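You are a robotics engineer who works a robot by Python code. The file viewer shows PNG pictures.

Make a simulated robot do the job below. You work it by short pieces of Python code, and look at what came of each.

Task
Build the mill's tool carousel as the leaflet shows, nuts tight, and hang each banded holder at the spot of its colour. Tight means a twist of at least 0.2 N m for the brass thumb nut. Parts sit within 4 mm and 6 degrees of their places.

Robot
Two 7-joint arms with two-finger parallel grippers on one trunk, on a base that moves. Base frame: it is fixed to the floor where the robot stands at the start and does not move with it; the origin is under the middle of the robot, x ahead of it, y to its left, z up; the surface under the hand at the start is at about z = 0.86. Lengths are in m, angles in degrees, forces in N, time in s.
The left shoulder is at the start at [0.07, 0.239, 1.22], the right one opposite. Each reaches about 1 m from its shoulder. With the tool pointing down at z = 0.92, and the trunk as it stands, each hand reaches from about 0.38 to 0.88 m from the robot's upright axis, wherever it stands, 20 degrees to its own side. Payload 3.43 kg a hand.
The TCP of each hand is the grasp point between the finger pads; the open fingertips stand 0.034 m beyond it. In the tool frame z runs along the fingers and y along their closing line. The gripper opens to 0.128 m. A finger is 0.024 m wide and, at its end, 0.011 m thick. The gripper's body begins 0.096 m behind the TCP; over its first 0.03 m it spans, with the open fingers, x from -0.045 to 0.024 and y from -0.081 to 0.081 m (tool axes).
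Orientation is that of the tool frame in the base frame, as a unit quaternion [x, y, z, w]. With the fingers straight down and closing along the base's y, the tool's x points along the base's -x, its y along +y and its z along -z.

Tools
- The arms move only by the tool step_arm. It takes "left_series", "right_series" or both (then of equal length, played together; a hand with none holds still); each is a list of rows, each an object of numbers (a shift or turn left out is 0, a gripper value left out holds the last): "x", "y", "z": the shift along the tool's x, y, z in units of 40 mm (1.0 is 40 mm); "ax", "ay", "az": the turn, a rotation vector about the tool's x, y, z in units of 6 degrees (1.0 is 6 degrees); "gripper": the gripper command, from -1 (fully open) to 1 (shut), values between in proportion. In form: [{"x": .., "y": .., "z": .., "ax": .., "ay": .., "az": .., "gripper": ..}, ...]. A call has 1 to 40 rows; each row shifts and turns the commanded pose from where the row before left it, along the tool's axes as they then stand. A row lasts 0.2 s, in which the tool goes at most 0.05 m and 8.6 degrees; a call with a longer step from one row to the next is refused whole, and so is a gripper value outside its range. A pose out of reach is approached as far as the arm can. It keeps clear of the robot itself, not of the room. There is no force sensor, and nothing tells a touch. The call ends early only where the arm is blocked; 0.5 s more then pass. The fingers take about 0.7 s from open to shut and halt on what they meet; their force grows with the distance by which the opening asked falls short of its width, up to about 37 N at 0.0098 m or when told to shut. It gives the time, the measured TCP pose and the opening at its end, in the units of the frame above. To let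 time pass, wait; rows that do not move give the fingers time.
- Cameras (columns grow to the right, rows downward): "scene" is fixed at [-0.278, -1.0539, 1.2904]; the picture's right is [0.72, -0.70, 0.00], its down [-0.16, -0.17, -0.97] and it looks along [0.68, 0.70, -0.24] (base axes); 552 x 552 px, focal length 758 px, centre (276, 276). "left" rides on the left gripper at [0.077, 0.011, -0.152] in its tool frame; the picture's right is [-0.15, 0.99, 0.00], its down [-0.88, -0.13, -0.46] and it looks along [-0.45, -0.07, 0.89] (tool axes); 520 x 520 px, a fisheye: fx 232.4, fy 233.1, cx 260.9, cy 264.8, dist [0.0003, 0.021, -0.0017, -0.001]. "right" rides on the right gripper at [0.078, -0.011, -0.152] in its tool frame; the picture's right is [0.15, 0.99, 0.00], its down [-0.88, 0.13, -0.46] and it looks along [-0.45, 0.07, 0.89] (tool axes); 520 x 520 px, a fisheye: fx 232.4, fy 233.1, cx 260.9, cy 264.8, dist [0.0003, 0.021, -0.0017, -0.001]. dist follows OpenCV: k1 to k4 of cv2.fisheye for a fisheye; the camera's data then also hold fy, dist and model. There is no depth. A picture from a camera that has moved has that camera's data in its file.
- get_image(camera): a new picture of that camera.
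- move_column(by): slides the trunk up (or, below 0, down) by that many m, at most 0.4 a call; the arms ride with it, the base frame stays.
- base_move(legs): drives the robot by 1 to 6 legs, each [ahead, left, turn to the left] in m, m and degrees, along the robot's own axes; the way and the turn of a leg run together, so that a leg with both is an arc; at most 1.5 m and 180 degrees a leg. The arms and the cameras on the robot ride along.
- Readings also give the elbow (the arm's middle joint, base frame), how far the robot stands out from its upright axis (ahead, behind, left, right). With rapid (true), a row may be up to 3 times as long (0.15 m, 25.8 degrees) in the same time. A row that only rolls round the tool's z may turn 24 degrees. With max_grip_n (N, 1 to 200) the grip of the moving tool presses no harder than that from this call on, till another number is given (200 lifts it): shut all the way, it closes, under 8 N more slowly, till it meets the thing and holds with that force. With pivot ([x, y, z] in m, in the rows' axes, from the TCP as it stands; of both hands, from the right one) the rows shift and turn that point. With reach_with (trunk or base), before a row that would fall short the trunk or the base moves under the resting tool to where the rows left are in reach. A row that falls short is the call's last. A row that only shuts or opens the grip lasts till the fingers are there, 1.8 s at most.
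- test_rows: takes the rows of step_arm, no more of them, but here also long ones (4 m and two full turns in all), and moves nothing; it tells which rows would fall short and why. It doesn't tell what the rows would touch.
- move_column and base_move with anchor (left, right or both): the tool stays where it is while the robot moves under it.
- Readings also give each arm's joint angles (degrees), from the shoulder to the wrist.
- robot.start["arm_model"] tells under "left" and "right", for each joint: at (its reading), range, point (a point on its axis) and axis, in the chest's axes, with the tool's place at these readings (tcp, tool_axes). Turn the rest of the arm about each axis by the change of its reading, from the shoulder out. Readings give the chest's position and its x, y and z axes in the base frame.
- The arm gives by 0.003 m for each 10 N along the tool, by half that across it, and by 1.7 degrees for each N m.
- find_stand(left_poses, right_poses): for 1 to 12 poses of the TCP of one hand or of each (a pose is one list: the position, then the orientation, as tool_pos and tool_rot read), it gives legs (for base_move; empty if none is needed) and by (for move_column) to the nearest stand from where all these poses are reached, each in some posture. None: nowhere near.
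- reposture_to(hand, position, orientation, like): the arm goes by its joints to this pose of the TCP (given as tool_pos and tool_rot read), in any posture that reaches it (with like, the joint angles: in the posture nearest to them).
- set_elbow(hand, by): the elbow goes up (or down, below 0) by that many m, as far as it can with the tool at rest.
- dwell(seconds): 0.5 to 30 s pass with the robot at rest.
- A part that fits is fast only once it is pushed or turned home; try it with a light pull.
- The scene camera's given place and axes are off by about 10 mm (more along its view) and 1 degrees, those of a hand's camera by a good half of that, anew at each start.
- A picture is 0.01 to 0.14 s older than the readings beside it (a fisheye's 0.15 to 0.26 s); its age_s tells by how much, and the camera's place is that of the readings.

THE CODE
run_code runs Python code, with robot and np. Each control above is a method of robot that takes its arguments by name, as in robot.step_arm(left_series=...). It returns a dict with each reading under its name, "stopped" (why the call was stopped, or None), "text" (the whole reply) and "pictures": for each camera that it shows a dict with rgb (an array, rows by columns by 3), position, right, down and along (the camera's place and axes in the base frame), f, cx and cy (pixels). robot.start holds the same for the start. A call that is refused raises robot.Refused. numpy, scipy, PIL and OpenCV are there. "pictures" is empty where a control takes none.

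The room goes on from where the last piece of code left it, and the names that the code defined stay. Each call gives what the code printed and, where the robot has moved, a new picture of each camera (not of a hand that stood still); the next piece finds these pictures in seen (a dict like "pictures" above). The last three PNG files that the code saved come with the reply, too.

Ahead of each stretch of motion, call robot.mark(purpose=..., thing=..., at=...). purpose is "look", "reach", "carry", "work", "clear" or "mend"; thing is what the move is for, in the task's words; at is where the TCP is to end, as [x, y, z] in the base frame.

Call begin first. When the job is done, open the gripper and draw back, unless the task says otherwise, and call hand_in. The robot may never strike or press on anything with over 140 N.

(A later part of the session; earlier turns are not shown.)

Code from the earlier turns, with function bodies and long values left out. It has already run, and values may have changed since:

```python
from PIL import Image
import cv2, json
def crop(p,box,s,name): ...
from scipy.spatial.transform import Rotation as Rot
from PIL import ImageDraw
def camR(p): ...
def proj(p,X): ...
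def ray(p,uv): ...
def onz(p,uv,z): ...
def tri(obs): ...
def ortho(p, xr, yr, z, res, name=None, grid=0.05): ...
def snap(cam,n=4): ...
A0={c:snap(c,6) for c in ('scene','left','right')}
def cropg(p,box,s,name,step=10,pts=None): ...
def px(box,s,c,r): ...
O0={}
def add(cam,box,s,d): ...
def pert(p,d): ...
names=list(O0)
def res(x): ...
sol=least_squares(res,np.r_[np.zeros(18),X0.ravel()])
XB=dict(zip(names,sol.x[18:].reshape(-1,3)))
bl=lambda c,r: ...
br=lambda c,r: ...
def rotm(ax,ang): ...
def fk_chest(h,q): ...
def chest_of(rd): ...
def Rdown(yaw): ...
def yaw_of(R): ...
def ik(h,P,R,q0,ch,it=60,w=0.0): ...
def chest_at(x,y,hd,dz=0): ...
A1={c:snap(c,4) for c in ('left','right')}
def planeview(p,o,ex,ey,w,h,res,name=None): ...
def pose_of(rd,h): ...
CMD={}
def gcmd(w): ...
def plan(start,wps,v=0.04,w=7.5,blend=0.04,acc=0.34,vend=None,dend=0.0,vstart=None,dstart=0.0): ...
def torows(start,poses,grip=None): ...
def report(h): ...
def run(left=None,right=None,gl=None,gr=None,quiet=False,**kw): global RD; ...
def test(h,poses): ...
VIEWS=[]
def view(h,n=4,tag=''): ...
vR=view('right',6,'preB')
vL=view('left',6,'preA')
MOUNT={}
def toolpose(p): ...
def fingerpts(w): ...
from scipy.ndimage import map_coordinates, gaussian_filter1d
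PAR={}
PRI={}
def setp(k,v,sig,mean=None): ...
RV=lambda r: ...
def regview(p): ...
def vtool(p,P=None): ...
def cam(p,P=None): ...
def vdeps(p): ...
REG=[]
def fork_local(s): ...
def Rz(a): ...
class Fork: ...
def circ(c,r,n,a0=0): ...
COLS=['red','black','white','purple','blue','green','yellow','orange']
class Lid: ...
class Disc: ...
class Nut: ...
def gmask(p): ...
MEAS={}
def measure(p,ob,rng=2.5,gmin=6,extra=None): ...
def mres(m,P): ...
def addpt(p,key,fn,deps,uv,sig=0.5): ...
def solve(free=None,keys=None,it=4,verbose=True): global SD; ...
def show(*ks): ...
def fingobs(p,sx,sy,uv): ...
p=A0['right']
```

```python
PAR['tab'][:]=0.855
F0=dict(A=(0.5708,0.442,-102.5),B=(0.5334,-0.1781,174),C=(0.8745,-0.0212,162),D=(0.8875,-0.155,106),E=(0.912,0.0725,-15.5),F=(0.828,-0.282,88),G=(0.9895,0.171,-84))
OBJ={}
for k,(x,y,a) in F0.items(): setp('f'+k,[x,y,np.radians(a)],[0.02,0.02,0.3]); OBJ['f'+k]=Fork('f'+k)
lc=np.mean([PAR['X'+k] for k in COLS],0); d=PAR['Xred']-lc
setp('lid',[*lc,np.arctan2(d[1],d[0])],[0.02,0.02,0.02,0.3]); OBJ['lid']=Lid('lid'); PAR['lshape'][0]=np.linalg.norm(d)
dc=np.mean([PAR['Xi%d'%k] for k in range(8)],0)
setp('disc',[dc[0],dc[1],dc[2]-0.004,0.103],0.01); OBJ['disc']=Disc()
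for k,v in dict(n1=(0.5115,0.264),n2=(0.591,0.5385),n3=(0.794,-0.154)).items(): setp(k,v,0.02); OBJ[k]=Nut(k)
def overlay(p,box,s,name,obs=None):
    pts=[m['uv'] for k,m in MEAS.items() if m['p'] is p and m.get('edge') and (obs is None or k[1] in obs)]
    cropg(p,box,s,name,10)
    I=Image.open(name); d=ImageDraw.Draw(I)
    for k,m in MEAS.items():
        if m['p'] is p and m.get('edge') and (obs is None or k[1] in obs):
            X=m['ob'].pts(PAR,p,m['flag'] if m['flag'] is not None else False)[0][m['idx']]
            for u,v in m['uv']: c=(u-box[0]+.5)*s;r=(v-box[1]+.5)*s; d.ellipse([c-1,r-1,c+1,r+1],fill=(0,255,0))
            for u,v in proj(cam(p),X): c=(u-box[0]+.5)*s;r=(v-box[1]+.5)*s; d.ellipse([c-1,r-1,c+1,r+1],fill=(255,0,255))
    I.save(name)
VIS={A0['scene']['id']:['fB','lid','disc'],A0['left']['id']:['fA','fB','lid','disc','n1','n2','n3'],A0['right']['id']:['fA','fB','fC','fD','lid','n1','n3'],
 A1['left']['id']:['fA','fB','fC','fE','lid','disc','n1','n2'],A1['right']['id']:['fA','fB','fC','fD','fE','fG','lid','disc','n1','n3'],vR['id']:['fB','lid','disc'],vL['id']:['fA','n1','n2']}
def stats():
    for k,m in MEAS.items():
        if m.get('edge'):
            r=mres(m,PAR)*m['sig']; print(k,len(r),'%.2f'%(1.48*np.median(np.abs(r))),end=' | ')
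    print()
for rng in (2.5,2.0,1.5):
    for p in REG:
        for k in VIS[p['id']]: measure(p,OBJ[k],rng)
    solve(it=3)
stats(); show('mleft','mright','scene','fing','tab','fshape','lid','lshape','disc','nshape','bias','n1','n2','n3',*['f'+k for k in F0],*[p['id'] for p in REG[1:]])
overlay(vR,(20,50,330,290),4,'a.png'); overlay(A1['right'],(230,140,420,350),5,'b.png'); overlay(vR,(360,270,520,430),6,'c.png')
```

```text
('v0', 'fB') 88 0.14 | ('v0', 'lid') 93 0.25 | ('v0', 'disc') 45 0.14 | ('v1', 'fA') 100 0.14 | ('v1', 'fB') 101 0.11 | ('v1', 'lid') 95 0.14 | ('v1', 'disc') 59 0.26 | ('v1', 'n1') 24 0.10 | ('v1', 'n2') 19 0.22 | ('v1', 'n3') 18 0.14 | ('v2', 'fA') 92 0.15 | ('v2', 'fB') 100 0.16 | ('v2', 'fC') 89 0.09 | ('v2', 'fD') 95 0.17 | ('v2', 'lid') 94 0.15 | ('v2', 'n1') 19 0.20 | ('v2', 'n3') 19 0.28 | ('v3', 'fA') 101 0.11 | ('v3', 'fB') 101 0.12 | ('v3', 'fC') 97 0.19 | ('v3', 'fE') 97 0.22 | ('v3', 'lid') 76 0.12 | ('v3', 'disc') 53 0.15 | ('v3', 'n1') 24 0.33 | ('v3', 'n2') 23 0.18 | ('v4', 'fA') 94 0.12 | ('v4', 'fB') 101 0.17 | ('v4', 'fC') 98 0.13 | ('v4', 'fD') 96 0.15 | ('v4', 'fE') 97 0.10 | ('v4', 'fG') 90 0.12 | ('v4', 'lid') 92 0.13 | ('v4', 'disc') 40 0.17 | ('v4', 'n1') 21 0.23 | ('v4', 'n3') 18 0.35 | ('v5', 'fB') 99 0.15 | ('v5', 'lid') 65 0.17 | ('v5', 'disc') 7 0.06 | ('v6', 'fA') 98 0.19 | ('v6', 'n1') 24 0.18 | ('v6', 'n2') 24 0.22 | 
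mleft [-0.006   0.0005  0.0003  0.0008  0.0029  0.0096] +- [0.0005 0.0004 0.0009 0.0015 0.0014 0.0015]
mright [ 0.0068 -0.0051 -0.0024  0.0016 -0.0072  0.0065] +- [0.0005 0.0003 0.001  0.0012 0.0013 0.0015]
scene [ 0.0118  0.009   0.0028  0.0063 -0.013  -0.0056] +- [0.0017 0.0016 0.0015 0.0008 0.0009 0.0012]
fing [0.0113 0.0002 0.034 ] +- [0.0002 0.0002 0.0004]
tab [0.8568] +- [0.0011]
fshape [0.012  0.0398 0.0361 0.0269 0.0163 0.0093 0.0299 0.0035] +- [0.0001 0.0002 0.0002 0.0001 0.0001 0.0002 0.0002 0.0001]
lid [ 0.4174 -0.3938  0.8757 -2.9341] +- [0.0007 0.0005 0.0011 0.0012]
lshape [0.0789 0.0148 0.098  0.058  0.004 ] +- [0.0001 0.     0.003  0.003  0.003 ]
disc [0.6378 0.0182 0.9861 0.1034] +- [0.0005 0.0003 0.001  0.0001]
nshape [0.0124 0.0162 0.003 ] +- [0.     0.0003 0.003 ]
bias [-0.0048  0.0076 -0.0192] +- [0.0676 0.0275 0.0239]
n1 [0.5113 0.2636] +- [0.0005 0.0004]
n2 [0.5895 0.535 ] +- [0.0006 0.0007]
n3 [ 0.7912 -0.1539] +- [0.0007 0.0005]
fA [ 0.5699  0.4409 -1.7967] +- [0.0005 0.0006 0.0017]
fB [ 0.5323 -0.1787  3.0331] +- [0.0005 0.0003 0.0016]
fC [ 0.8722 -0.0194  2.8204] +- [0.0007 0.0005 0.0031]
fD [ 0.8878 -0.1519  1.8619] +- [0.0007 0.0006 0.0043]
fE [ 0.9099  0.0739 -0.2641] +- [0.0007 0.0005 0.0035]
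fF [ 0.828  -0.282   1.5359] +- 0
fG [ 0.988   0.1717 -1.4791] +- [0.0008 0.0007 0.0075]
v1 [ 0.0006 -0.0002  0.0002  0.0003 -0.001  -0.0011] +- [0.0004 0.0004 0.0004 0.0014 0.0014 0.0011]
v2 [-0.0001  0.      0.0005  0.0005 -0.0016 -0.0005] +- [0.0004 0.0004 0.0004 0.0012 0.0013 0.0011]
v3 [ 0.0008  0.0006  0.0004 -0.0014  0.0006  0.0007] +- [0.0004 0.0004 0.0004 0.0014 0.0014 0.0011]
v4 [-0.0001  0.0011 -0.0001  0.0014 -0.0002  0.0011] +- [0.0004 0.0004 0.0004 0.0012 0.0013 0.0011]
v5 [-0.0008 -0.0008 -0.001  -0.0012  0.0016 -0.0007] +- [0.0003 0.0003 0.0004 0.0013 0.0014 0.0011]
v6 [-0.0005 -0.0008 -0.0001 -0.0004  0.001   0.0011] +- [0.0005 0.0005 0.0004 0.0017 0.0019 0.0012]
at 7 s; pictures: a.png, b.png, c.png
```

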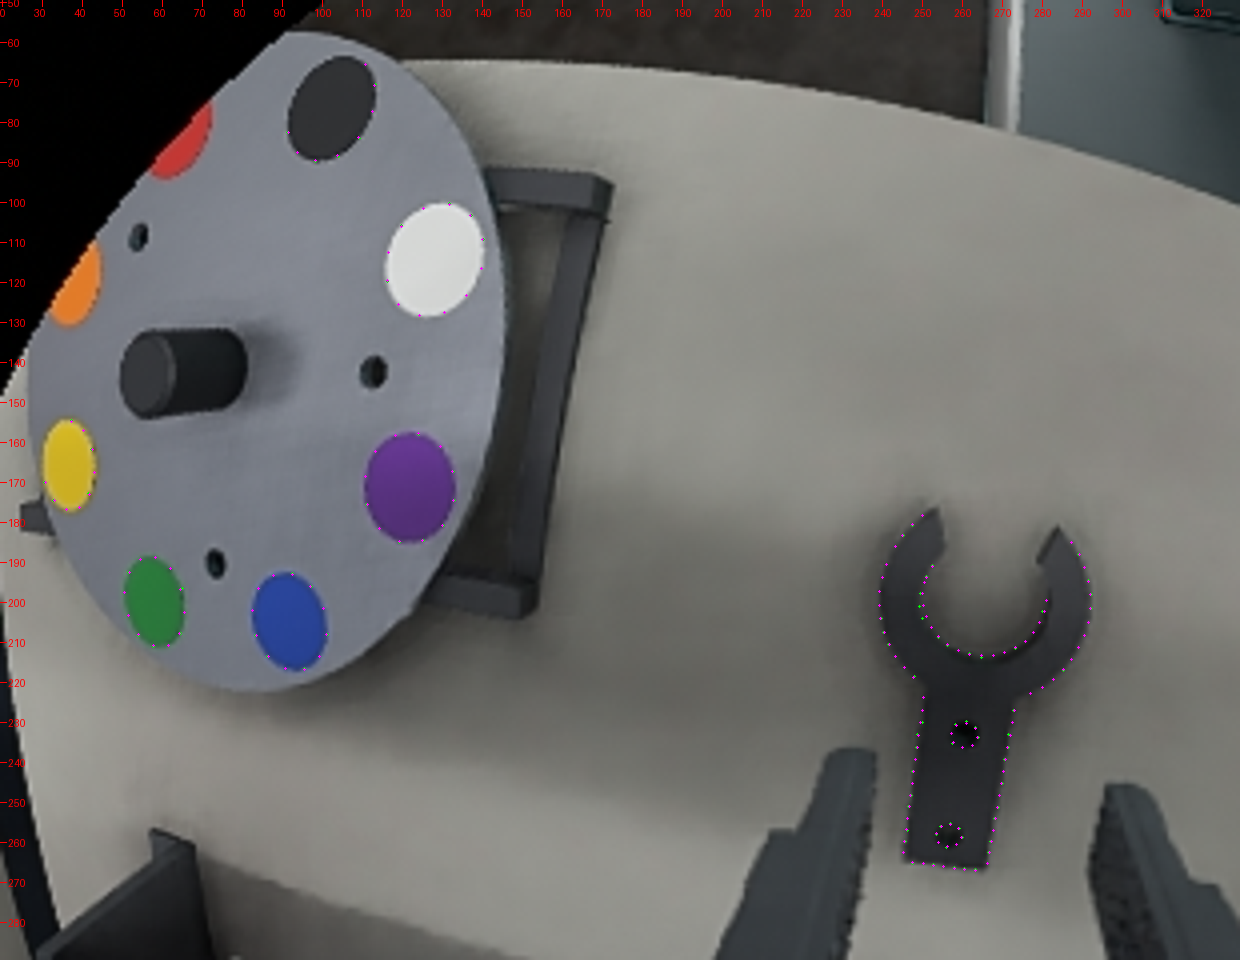

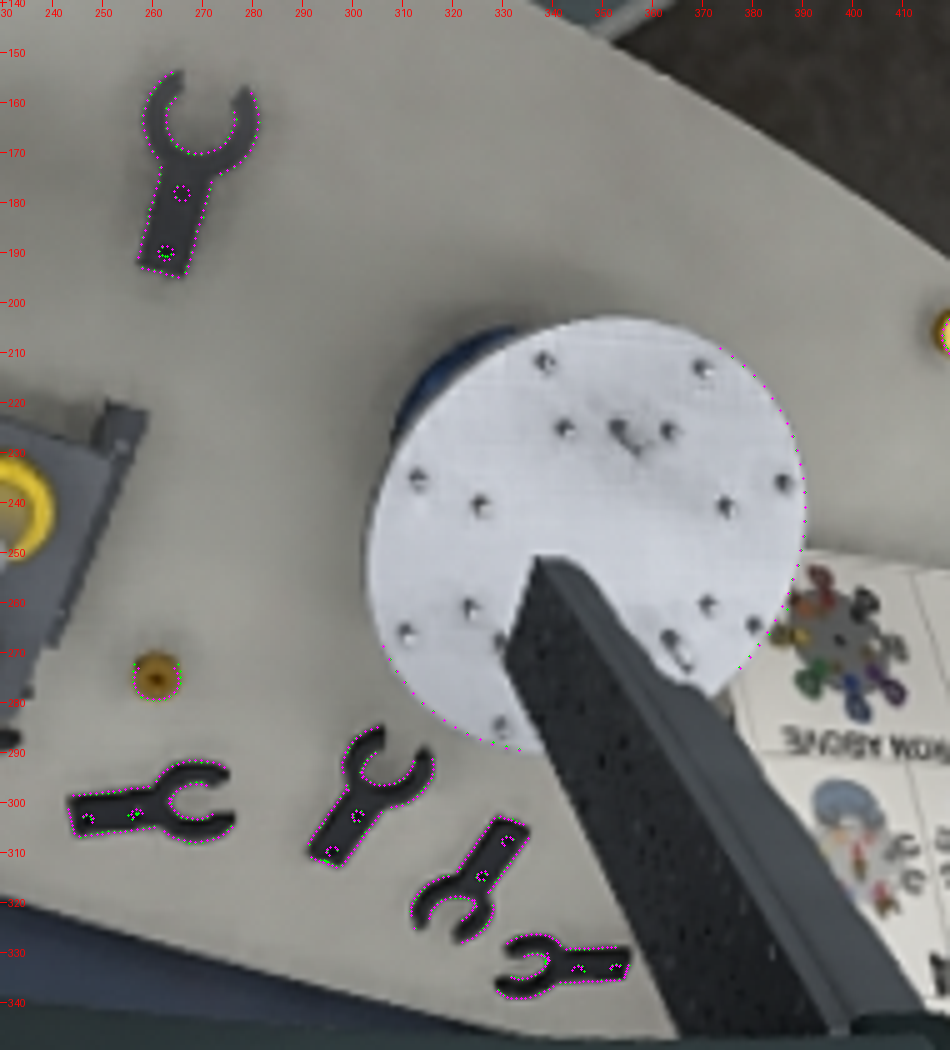

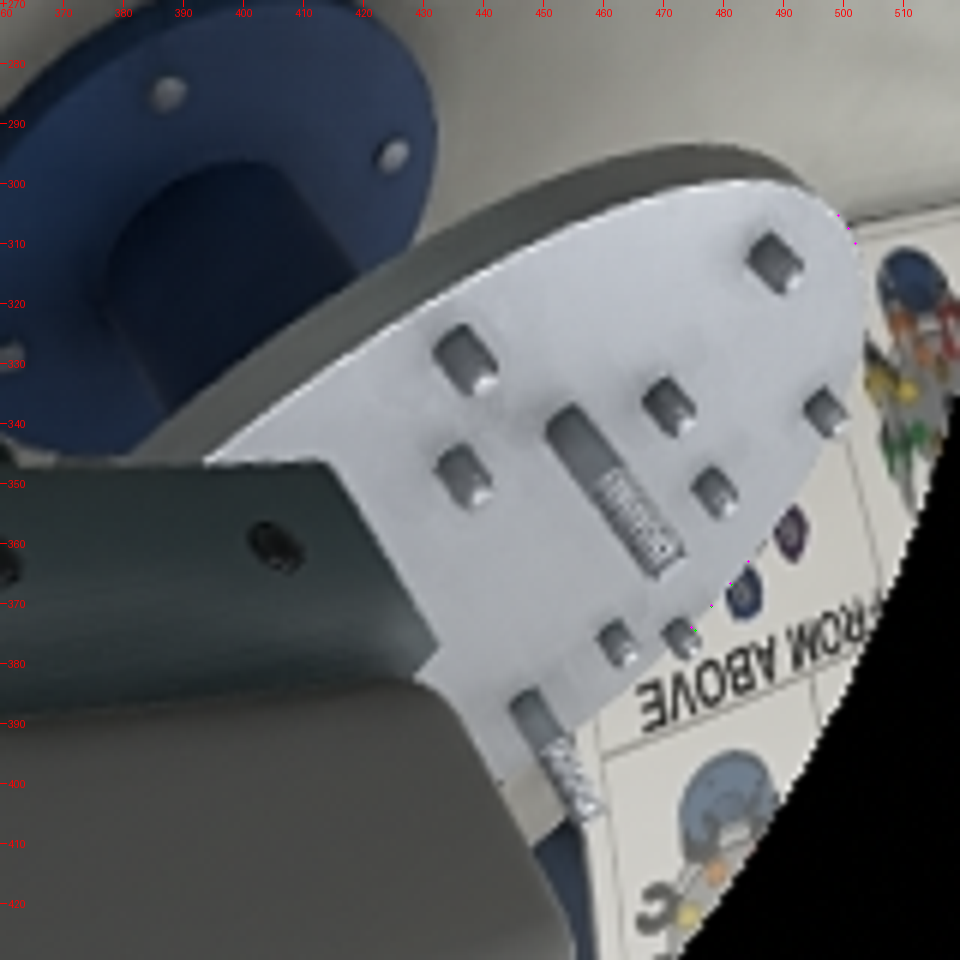

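```python
def trackerr(p):
    tp,tR=vtool(p); return tp-p['cmd'][0], tR@p['cmd'][1].T
def tocmd(p,P,R):
    e,E=trackerr(p); return np.array(P)-e, E.T@R
def fork_grasp(k,side='head',gx=-0.005,tip=0.002):
    x,y,a=PAR['f'+k]; P=np.array([x+gx*np.cos(a),y+gx*np.sin(a),PAR['tab'][0]+0.034+tip])
    return P,Rdown(np.degrees(a)+(180 if side=='head' else 0))
for p in (vR,vL): e,E=trackerr(p); print(np.round(e*1e3,1),np.round(np.degrees(Rot.from_matrix(E).as_rotvec()),2))
gB=tocmd(vR,*fork_grasp('B')); gA=tocmd(vL,*fork_grasp('A')); print(gB[0],gA[0])
def descend(h,g,v=0.03,vend=0.008):
    mid=(np.r_[g[0][:2],g[0][2]+0.5*(CMD[h][0][2]-g[0][2])],g[1])
    return plan(CMD[h],[mid,g],v=v,vend=vend,dend=0.003,blend=0.015)
pr=descend('right',gB); pl=descend('left',gA); n=max(len(pr),len(pl))
robot.mark(purpose="reach",thing="fork",at=list(map(float,gB[0])))
run(left=pl+[pl[-1]]*(n-len(pl)+1),right=pr+[pr[-1]]*(n-len(pr)+1),gl={n:0},gr={n:0})
vR2=regview(view('right',6,'gripB')); vL2=regview(view('left',6,'gripA'))
cropg(vR2,(200,140,340,300),6,'a.png'); cropg(vL2,(180,130,320,290),6,'b.png')
```

```text
[-0.8  2.   0.4] [-0.21  0.03  0.19]
[ 0.1 -0.2  0.3] [-0.1  -0.21 -0.18]
[ 0.53804644 -0.18116296  0.89235857] [0.57090721 0.44600591 0.89246115]
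rows 6 clock 9.0
left pos [0.5701 0.4467 0.8936] yaw 77.3 err mm [-0.8  0.7  1.1] deg [-0.27 -0.35  0.1 ] w 0.0227 q [86.6, 67.1, -102.4, 127.8, -100.9, 78.3, -40.8] elb [0.3827, 0.7235, 1.208]
right pos [ 0.5369 -0.1794  0.8939] yaw -6.7 err mm [-1.1  1.8  1.5] deg [-0.1  -0.09 -0.24] w 0.0228 q [82.9, 60.4, -99.6, 135.8, -104.1, 81.5, -96.4] elb [0.4289, -0.4969, 1.189]
at 9 s; pictures: scene, right, left, a.png, b.png
```

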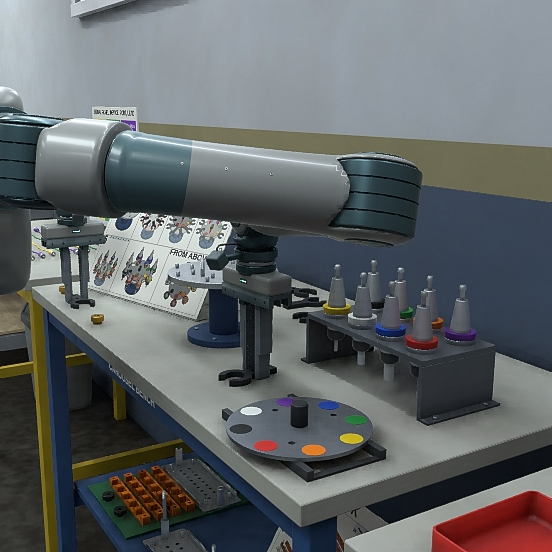

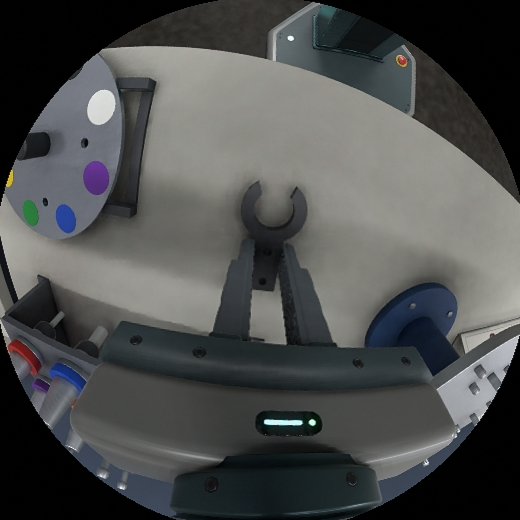

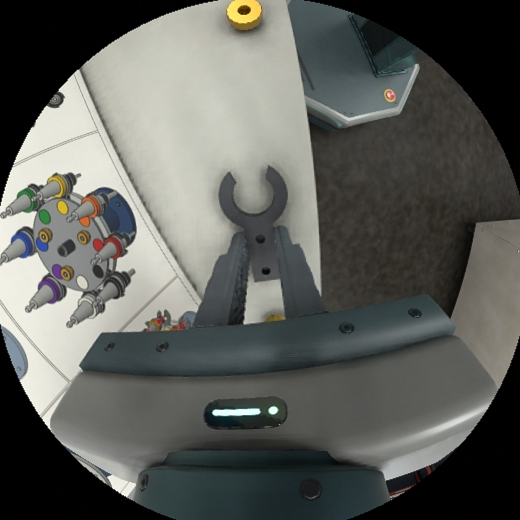

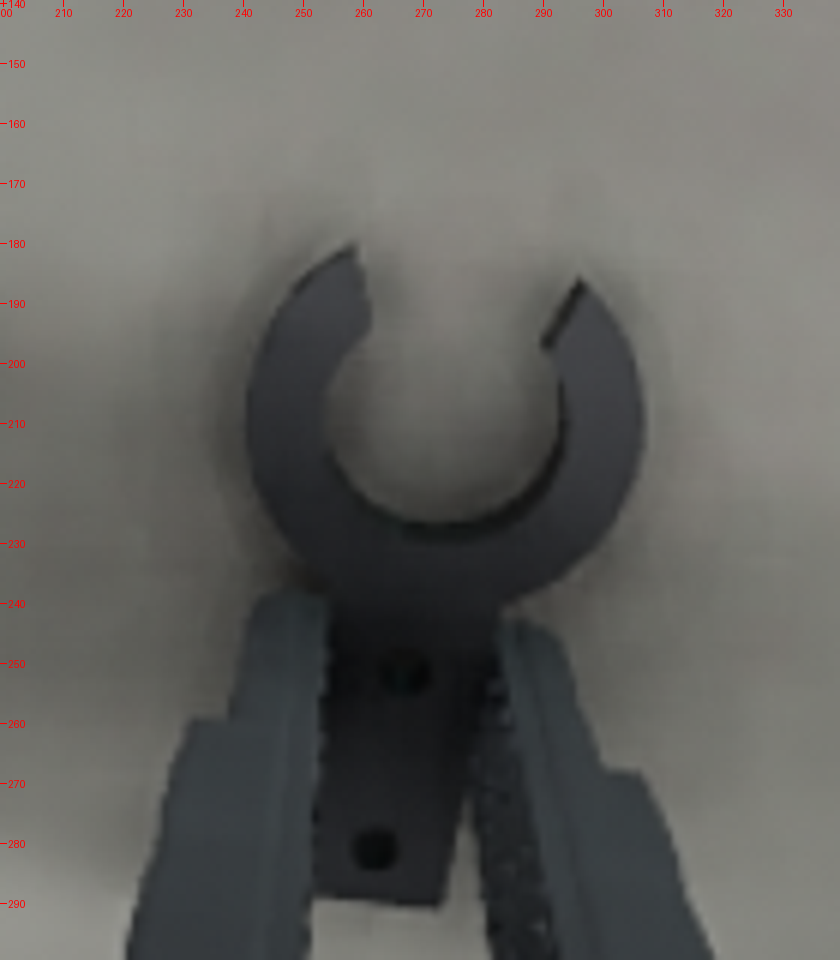

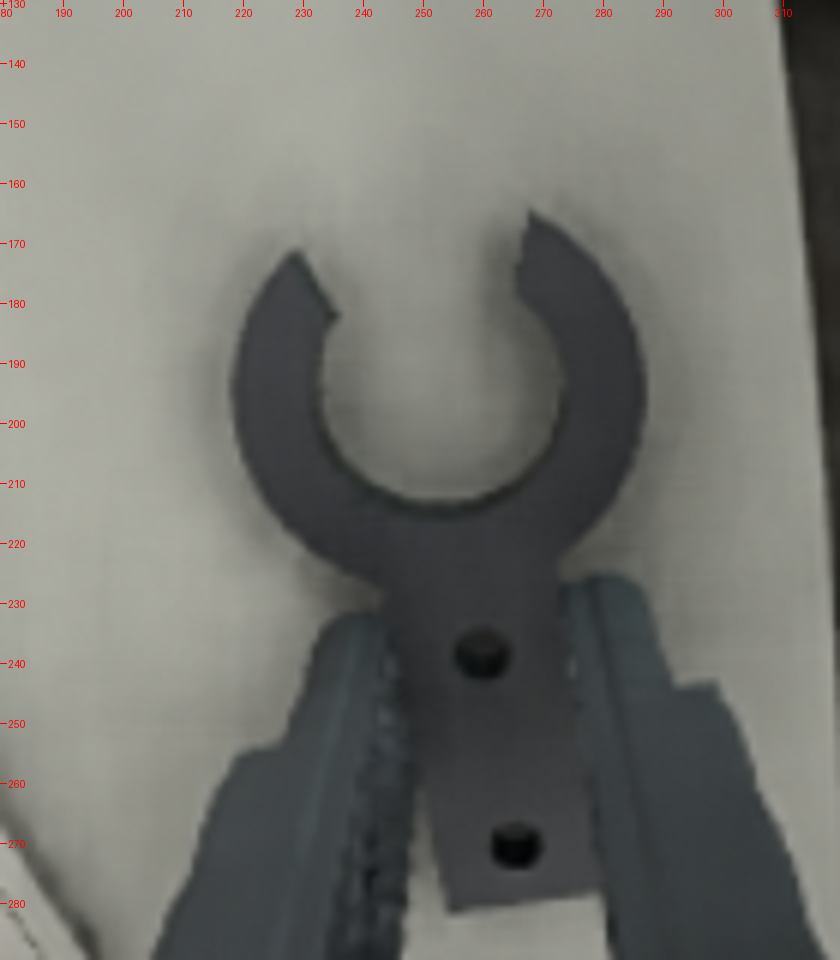

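```python
d=PAR['Xo0']-PAR['Xo4']
setp('pins',[np.arctan2(d[1],d[0]),0.0625,0.0925,0.003,0.008,0,0],[0.05,0.002,0.002,0.0005,0.002,0.0002,0.0002])
def pinpos(k,outer,P=None):
    P=P or PAR; v=P['pins']; a=v[0]-k*np.pi/4; r=v[2] if outer else v[1]
    return P['disc'][:3]+[r*np.cos(a)+v[5],r*np.sin(a)+v[6],0]
class Pins:
    name='pins'; deps=['pins','disc']
    def pts(s,P,p,flag=None):
        C=np.array([pinpos(k,o,P) for k in range(8) for o in (0,1)]); r=P['pins'][3]
        if flag is None:
            d=cam(p,P)['position']-C; flag=np.arctan2(d[:,1],d[:,0])
        da=np.radians([-90,-90,-60,-30,0,30,60,90,90]); hz=np.array([0.0045,0.002,0,0,0,0,0,0.002,0.0045])
        a=flag[:,None]+da[None]; N=np.stack([np.cos(a),np.sin(a),0*a],-1); X=C[:,None]+r*N+hz[None,:,None]*[0,0,1]
        return X.reshape(-1,3),N.reshape(-1,3),flag,np.ones(a.size),np.full(a.size,5)
OBJ['pins']=Pins()
def _discpts(s,P,p,flag=None):
    v=P['disc']; X,N=circ(v[:3],v[3],90)
    if flag is None:
        c=cam(p,P); vis=((c['position']-X)*N).sum(1)>0; uv=proj(c,X); t=proj(c,X+1e-4*np.cross([0,0,1],N))-uv; t/=np.linalg.norm(t,axis=1)[:,None]
        dd=proj(c,X-[0,0,0.01])-uv; flag=vis&(np.abs(dd[:,0]*t[:,1]-dd[:,1]*t[:,0])<3.5)
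    return X,N,flag,np.where(flag,np.nan,0),np.full(len(X),3)
Disc.pts=_discpts
def gripfit(p,k,others=()):
    nm='f'+k+'g'; setp(nm,PAR['f'+k],[0.002,0.002,0.03]); OBJ[nm]=Fork(nm)
    def fn(P):
        tp,tR=vtool(p,P); o,R=OBJ[nm].frame(P,p)
        return np.array([(o+R@[-0.005,0,0.005]-tp)@tR[:,1]/0.00015,(R[:,0]@tR[:,1])/0.003])
    MEAS[(p['id'],'centre')]=dict(p=p,fn=fn,deps=[p['id'],nm,'tab'])
    for rng in (3,2,1.5):
        for o in (nm,)+tuple(others): measure(p,OBJ[o],rng)
        solve(free=[p['id'],nm],it=2)
    return nm
def hold(p,k):
    tp,tR=vtool(p); o,R=OBJ['f'+k+'g'].frame(PAR,p); nm='h'+k
    setp(nm,np.r_[tR.T@(o-tp),0,0,0],[0.0003,0.0002,0.0003,0.004,0.008,0.003]); OBJ[nm]=Fork(nm,'hand'); OBJ[nm].R0=tR.T@R
    print(nm,np.round(PAR[nm][:3]*1e3,2),np.round(OBJ[nm].R0,4).tolist())
gripfit(vR2,'B',['lid']); gripfit(vL2,'A',['n1'])
for k in list(MEAS):
    if k[1].startswith('X') and k[1][1:] in COLS+['Bo','Bi','n1']: MEAS.pop(k)
for rng in(2,1.5):
    for p in (vR,): measure(p,OBJ['disc'],rng); measure(p,OBJ['pins'],rng)
    measure(A0['scene'],OBJ['pins'],rng); measure(A0['scene'],OBJ['disc'],rng)
    solve(it=2)
show('mleft','mright','tab','fshape','disc','pins','fBg','fAg',vR2['id'],vL2['id'])
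hold(vR2,'B'); hold(vL2,'A')
overlay(vR,(400,280,520,420),7,'a.png'); overlay(A0['scene'],(160,240,290,300),9,'b.png')
```

```text
mleft [-0.0055  0.0006 -0.0007  0.0008  0.0027  0.01  ] +- [0.0004 0.0003 0.0008 0.0015 0.0014 0.0012]
mright [ 0.0072 -0.0051 -0.0029  0.0023 -0.0079  0.0063] +- [0.0005 0.0003 0.0009 0.0011 0.0012 0.0013]
tab [0.8577] +- [0.001]
fshape [0.012  0.0398 0.0361 0.0269 0.0164 0.0093 0.03   0.0036] +- [0.     0.0001 0.0001 0.     0.     0.0002 0.0002 0.0001]
disc [0.6377 0.0182 0.9864 0.1036] +- [0.0004 0.0003 0.0009 0.0001]
pins [2.9107e+00 6.1900e-02 9.1900e-02 3.4000e-03 8.0000e-03 2.0000e-04
 3.0000e-04] +- [0.0014 0.0001 0.0001 0.0001 0.002  0.0001 0.0001]
fBg [ 0.5324 -0.1792  3.0264] +- [0.0005 0.0003 0.0022]
fAg [ 0.5691  0.4411 -1.7899] +- [0.0005 0.0005 0.0024]
v7 [-0.0002 -0.0001 -0.0007 -0.0016 -0.0001  0.001 ] +- [0.0003 0.0003 0.0004 0.0013 0.0016 0.0013]
v8 [-0.0001 -0.001   0.0002 -0.0012  0.0006  0.0004] +- [0.0004 0.0004 0.0004 0.0018 0.002  0.0018]
hB [ 4.77  0.13 36.12] [[1.0, 0.0005, -0.0016], [0.0005, -1.0, -0.001], [-0.0016, 0.001, -1.0]]
hA [ 5.020e+00 -2.000e-02  3.612e+01] [[1.0, -0.002, 0.0043], [-0.002, -1.0, -0.0019], [0.0043, 0.0019, -1.0]]
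at 9 s; pictures: a.png, b.png
```

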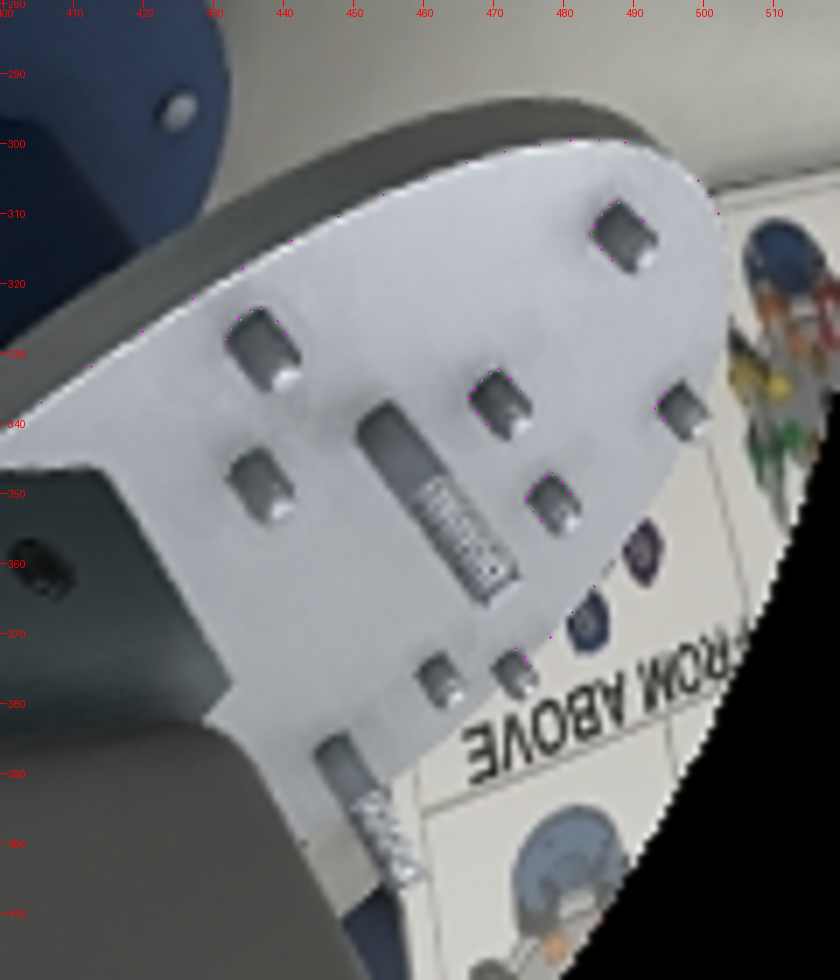

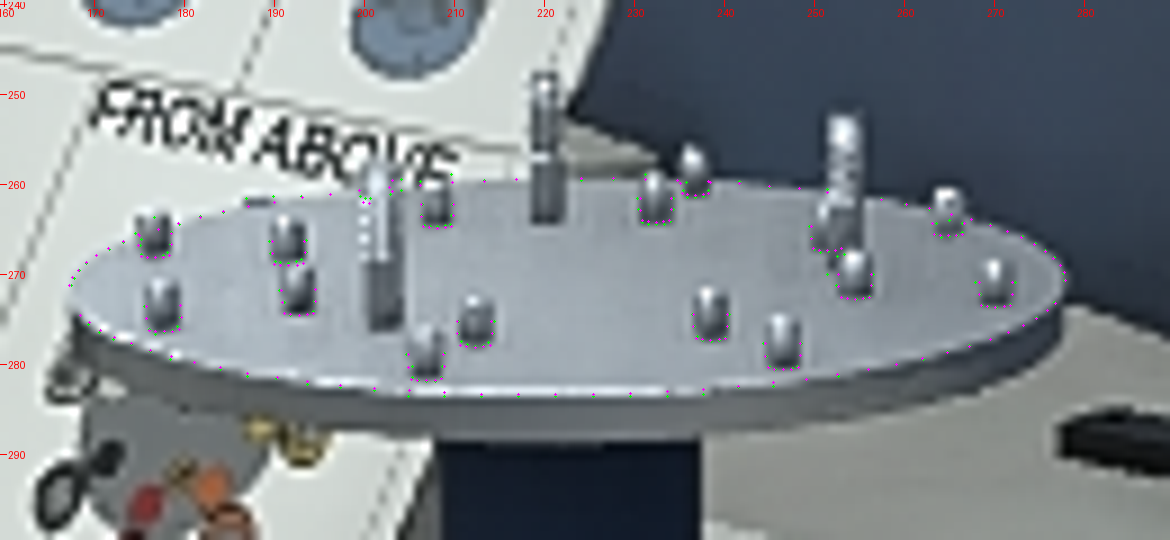

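```python
def fork_place(k,st,dz):
    o=pinpos(st,1)+[0,0,dz]; R=Rz(PAR['pins'][0]-st*np.pi/4); v=PAR['h'+k]
    tR=R@(RV(v[3:6])@OBJ['h'+k].R0).T
    return o-tR@v[:3],tR
g=tocmd(vR2,*fork_place('B',0,0.014)); print(g[0])
s=CMD['right']
pr=plan(s,[([s[0][0]-0.01,s[0][1],1.085],s[1]),([g[0][0],g[0][1],1.085],g[1]),g],blend=[0.06,0.03],vend=0.01,dend=0.003,vstart=0.015,dstart=0.005)
print(test('right',pr))
robot.mark(purpose="carry",thing="fork",at=list(map(float,g[0])))
run(right=pr)
def hoverfit(h,k,st,extra=(),pic=True):
    p=regview(view(h,6,'hover'+k))
    # pins that the held fork hides are left out
    def vispin(X,uv,K):
        o,R=OBJ['h'+k].frame(PAR,p); c=cam(p)['position']; ok=np.ones(len(X),bool)
        for zz in (0,0.0095):
            t=(o[2]+zz-c[2])/(X[:,2]-c[2]); L=(c+(X-c)*t[:,None]-o)@R
            rr=np.hypot(L[:,0]-0.036,L[:,1]); ok&=~(((np.abs(L[:,1])<0.016)&(L[:,0]>-0.044)&(L[:,0]<0.02))|((rr<0.031)&(rr>0.012)))
        for q in PLACED.values():
            L=(X-np.r_[PAR[q][:2],0])@Rz(PAR[q][2]); ok&=~((np.abs(L[:,1])<0.024)&(L[:,0]>-0.052))
        return ok
    def visheld(X,uv,K):
        ok=np.ones(len(X),bool); return ok
    for rng in (3,2,1.5):
        measure(p,OBJ['pins'],rng,extra=vispin); measure(p,OBJ['disc'],rng,extra=vispin); measure(p,OBJ['h'+k],rng)
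        for o in tuple(extra)+tuple(PLACED.values()): measure(p,OBJ[o],rng)
        solve(free=[p['id'],'h'+k],it=2)
    return p
PLACED={}
def misfit(p,k,st):
    o,R=OBJ['h'+k].frame(PAR,p); a=o-pinpos(st,1); b=o+R@[-0.030,0,0]-pinpos(st,0)
    print('outer',np.round(a*1e3,2),'inner',np.round(b*1e3,2),'tilt',np.round(np.degrees(R[:2,2]),2),'held',np.round(PAR['h'+k]*1e3,2))
vh=hoverfit('right','B',0); misfit(vh,'B',0); show(vh['id'])
overlay(vh,(150,140,400,360),5,'a.png')
```

```text
[0.55404435 0.03703936 1.03509879]
every row is in reach
rows 14 clock 12.4
right pos [0.5553 0.039  1.037 ] yaw -13.3 err mm [1.3 2.  1.9] deg [-0.21 -0.09 -0.29] w 0.0228 q [100.9, 26.1, -92.7, 127.6, -81.3, 85.7, -65.7] elb [0.5794, -0.2987, 1.2947]
outer [ 0.13  1.04 13.57] inner [ 0.18  1.04 13.47] tilt [0.21 0.01] held [ 4.79  0.14 36.06  0.47  2.8  -0.65]
v9 [-0.0015  0.0013 -0.0003 -0.0023  0.001  -0.0011] +- [0.0001 0.0002 0.0002 0.0015 0.0018 0.0012]
at 12 s; pictures: scene, right, a.png
```

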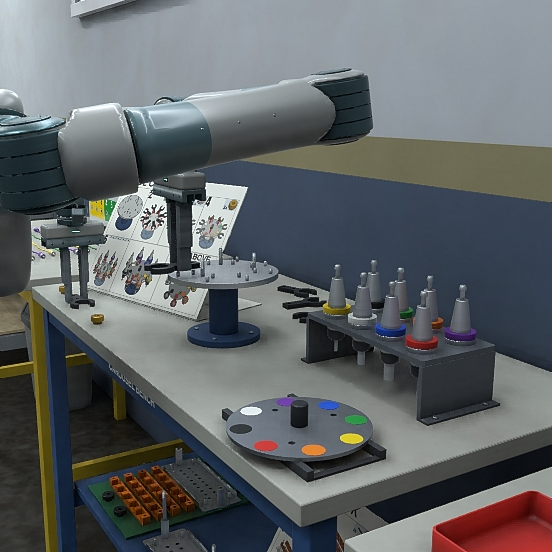

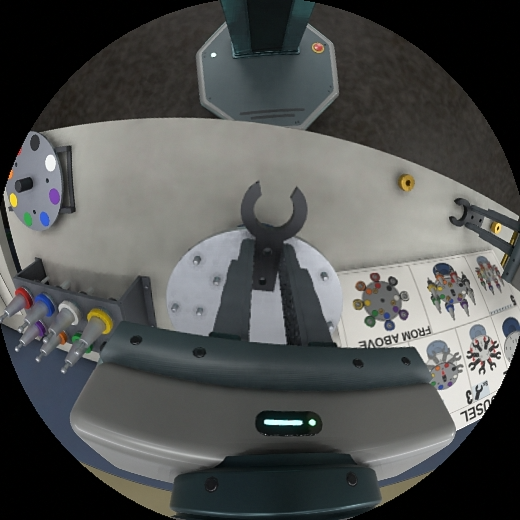

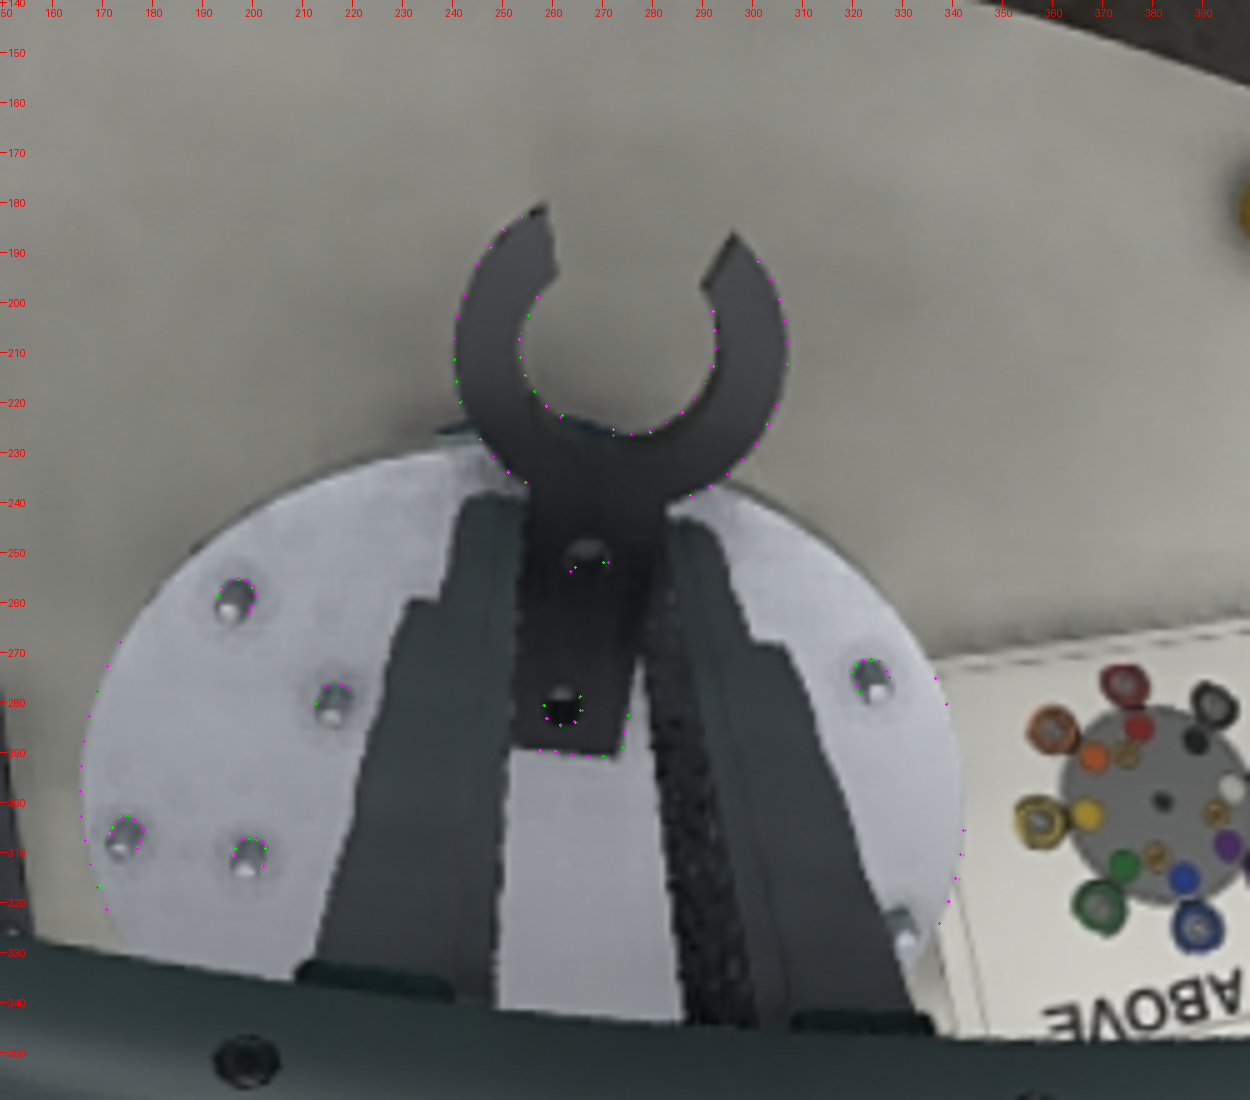

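```python
for k in list(MEAS):
    if k[1].startswith('X') and k[1][1] in 'oi' and len(k[1])==3: MEAS.pop(k)
measure(vh,OBJ['lid'],2); measure(vh,OBJ['n1'],2)
solve(it=3); misfit(vh,'B',0); show('mright','disc','pins','tab',vh['id'])
print([ (k[1],round(float(1.48*np.median(np.abs(mres(m,PAR)*m['sig']))),2)) for k,m in MEAS.items() if m['p'] is vh and m.get('edge')])
```

```text
outer [ 0.02  1.05 13.97] inner [ 0.09  1.09 13.85] tilt [ 0.22 -0.07] held [ 4.86  0.14 36.08  0.67  2.7  -0.52]
mright [ 0.0073 -0.0051 -0.0029  0.0026 -0.0079  0.0065] +- [0.0003 0.0002 0.0004 0.001  0.0011 0.0011]
disc [0.6379 0.0181 0.9866 0.1036] +- [0.0003 0.0003 0.0005 0.0001]
pins [2.9105e+00 6.2000e-02 9.2000e-02 3.4000e-03 8.0000e-03 3.0000e-04
 0.0000e+00] +- [0.0012 0.0001 0.0001 0.     0.002  0.0001 0.0001]
tab [0.8576] +- [0.0005]
v9 [-0.0013  0.0009  0.0002 -0.0008  0.0012  0.0002] +- [0.0003 0.0003 0.0003 0.001  0.0013 0.0009]
[('pins', 0.14), ('disc', 0.18), ('hB', 0.2), ('lid', 0.16), ('n1', 0.37)]
at 12 s; pictures: none, as the robot has not moved
```

```python
def insert(h,p,k,st,press=0.0005):
    g1=tocmd(p,*fork_place(k,st,0.0115)); g2=tocmd(p,*fork_place(k,st,-press))
    ps=[g1,g1]+[(g1[0]+(g2[0]-g1[0])*t,g2[1]) for t in (0.25,0.5,0.75,1.0)]
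    robot.mark(purpose="carry",thing="fork",at=list(map(float,g2[0])))
    run(**{h:ps})
    q=hoverfit(h,k,st); misfit(q,k,st); return q
vi=insert('right',vh,'B',0)
overlay(vi,(150,140,400,360),5,'a.png')
sc=snap('scene',4); cropg(sc,(130,220,290,310),7,'b.png')
```

```text
rows 6 clock 13.8
right pos [0.5547 0.0374 1.0239] yaw -13.3 err mm [0.8 1.4 3.3] deg [-0.15  0.13 -0.19] w 0.0228 q [99.7, 26.1, -93.5, 127.9, -83.0, 85.3, -65.5] elb [0.5824, -0.2971, 1.2878]
outer [0.59 0.26 1.87] inner [0.65 0.25 1.75] tilt [0.25 0.02] held [ 4.86  0.13 36.02  1.46  4.36 -0.87]
at 14 s; pictures: scene, right, a.png, b.png
```

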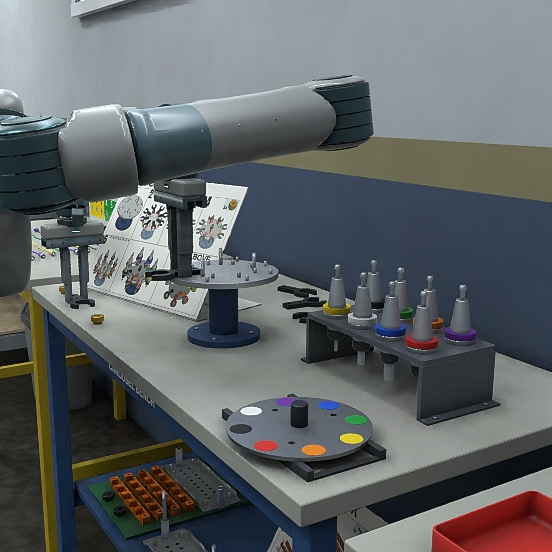

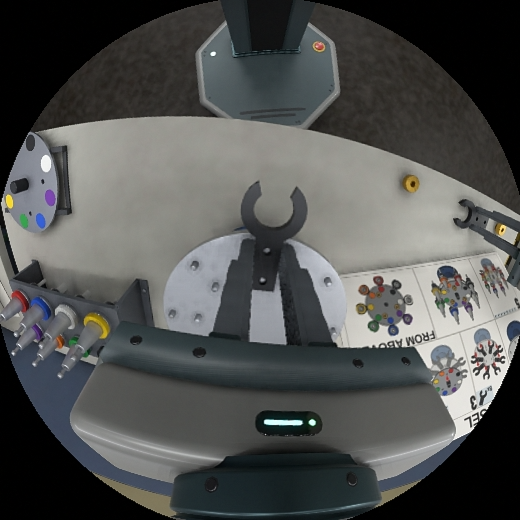

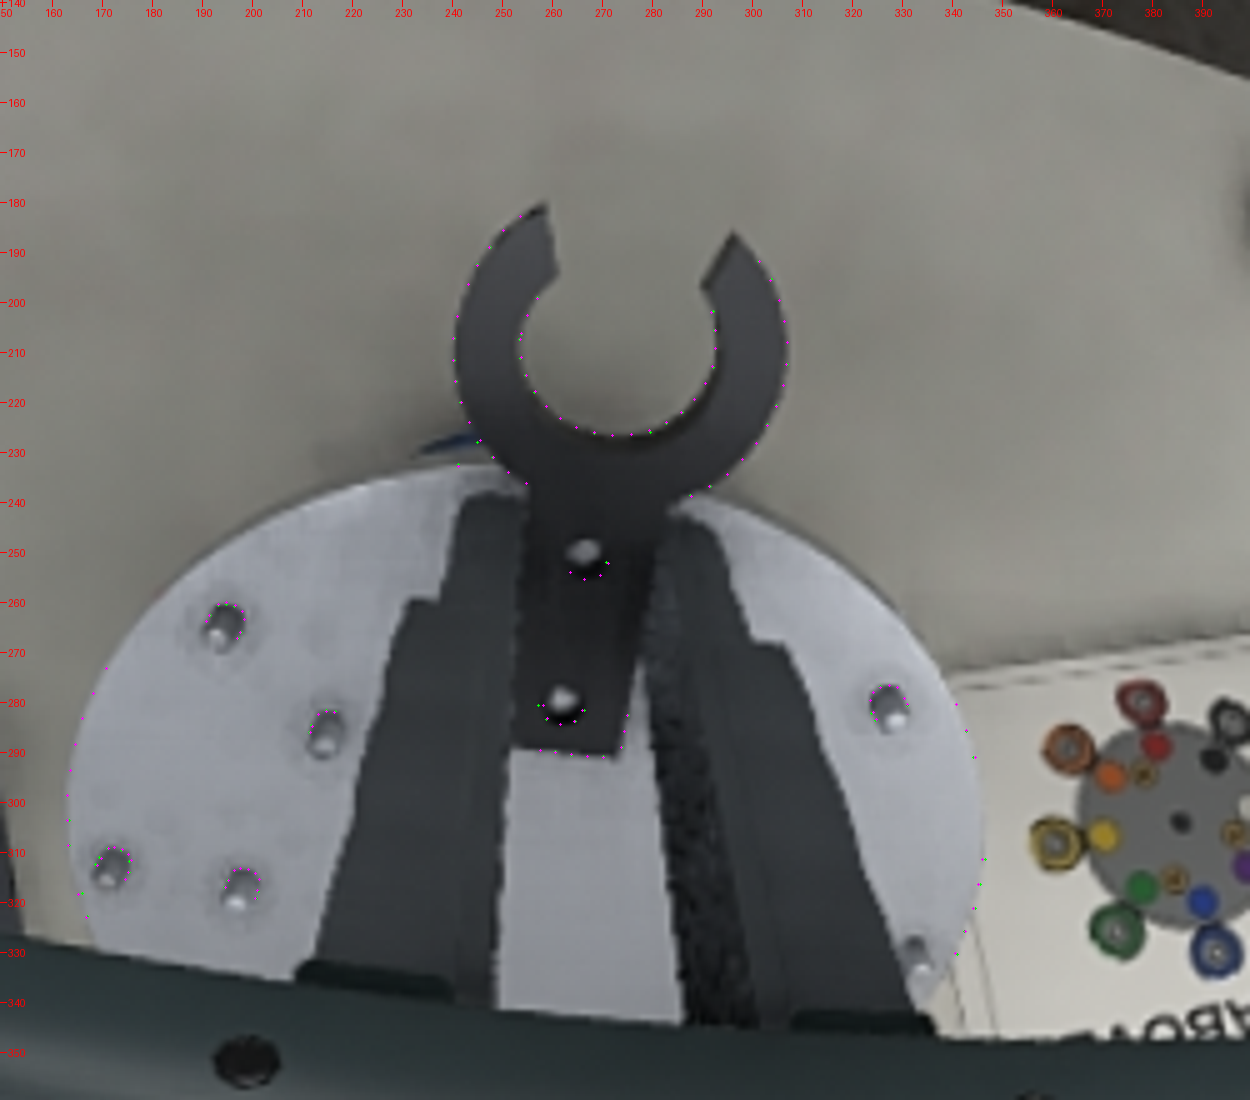

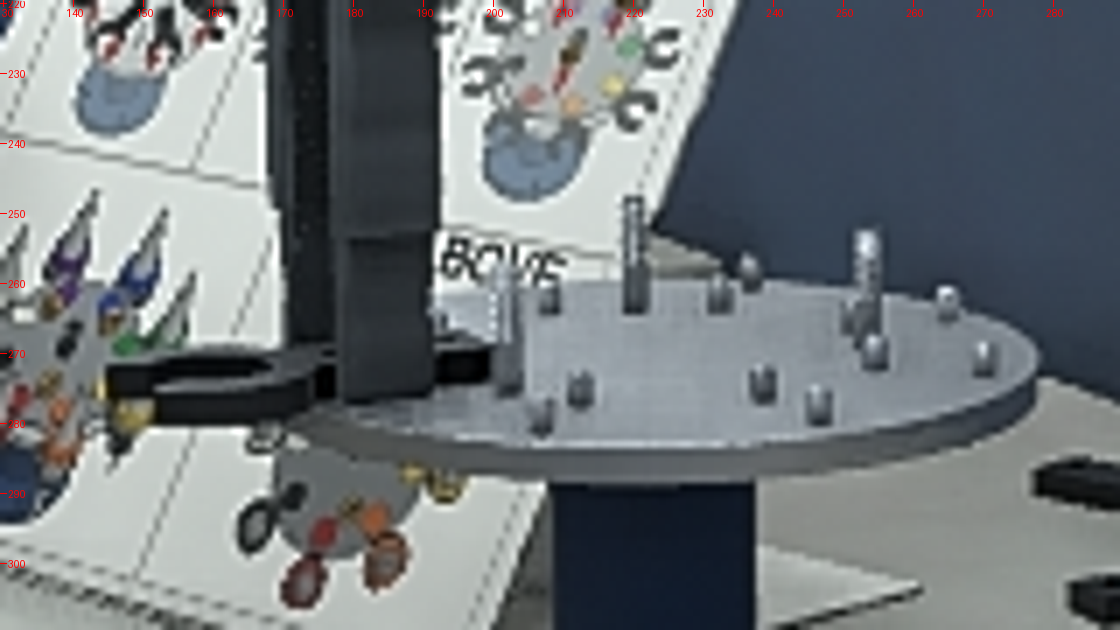

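```python
s=CMD['right']
robot.mark(purpose="work",thing="fork",at=list(map(float,s[0]-[0,0,0.003])))
run(right=[(s[0]-[0,0,0.0015],s[1]),(s[0]-[0,0,0.003],s[1])])
vi2=hoverfit('right','B',0,extra=['lid']); misfit(vi2,'B',0); print(trackerr(vi2)[0]*1e3)
cropg(vi2,(230,220,300,300),10,'a.png')
```

```text
rows 2 clock 14.3
right pos [0.5547 0.0374 1.0239] yaw -13.3 err mm [0.8 1.4 6.3] deg [-0.15  0.13 -0.19] w 0.0228 q [99.6, 26.1, -93.5, 127.8, -83.0, 85.3, -65.6] elb [0.5824, -0.2971, 1.2878]
outer [0.55 0.2  0.53] inner [0.62 0.24 0.38] tilt [0.32 0.13] held [ 4.85  0.14 35.98  2.05  4.72 -1.29]
[0.04029216 2.21744177 5.43120879]
at 14 s; pictures: scene, a.png
```

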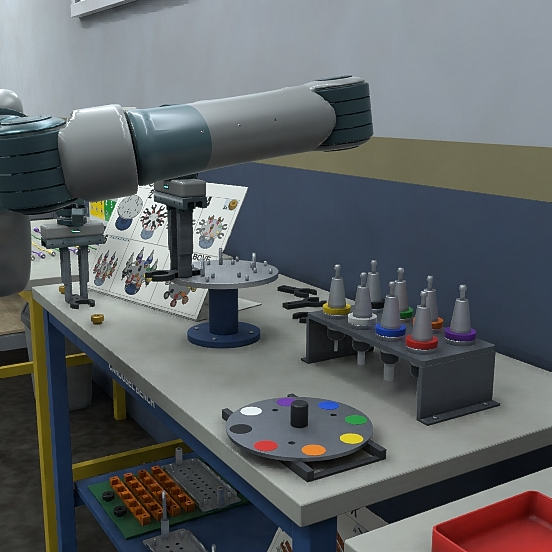

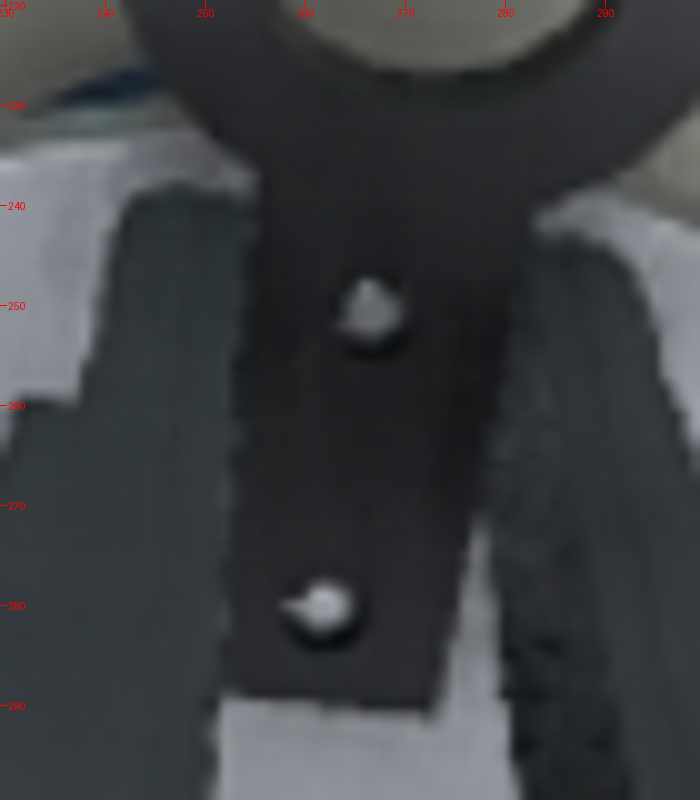

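```python
s=CMD['right']
robot.mark(purpose="work",thing="fork",at=list(map(float,s[0]-[0,0,0.003])))
run(right=[(s[0]-[0,0,0.0015],s[1]),(s[0]-[0,0,0.003],s[1]),(s[0]-[0,0,0.003],s[1])])
vi3=hoverfit('right','B',0,extra=['lid']); misfit(vi3,'B',0); print(trackerr(vi3)[0]*1e3)
cropg(vi3,(230,220,300,300),10,'a.png')
```

```text
rows 3 clock 15.0
right pos [0.5547 0.0374 1.0239] yaw -13.3 err mm [0.8 1.4 9.3] deg [-0.15  0.13 -0.19] w 0.0228 q [99.5, 26.1, -93.5, 127.7, -83.0, 85.4, -65.7] elb [0.5849, -0.2965, 1.2822]
outer [0.53 0.21 0.52] inner [0.61 0.26 0.37] tilt [0.34 0.16] held [ 4.85  0.15 35.96  2.54  4.94 -1.56]
[0.01710219 2.22240384 8.40201969]
at 15 s; pictures: scene, a.png
```

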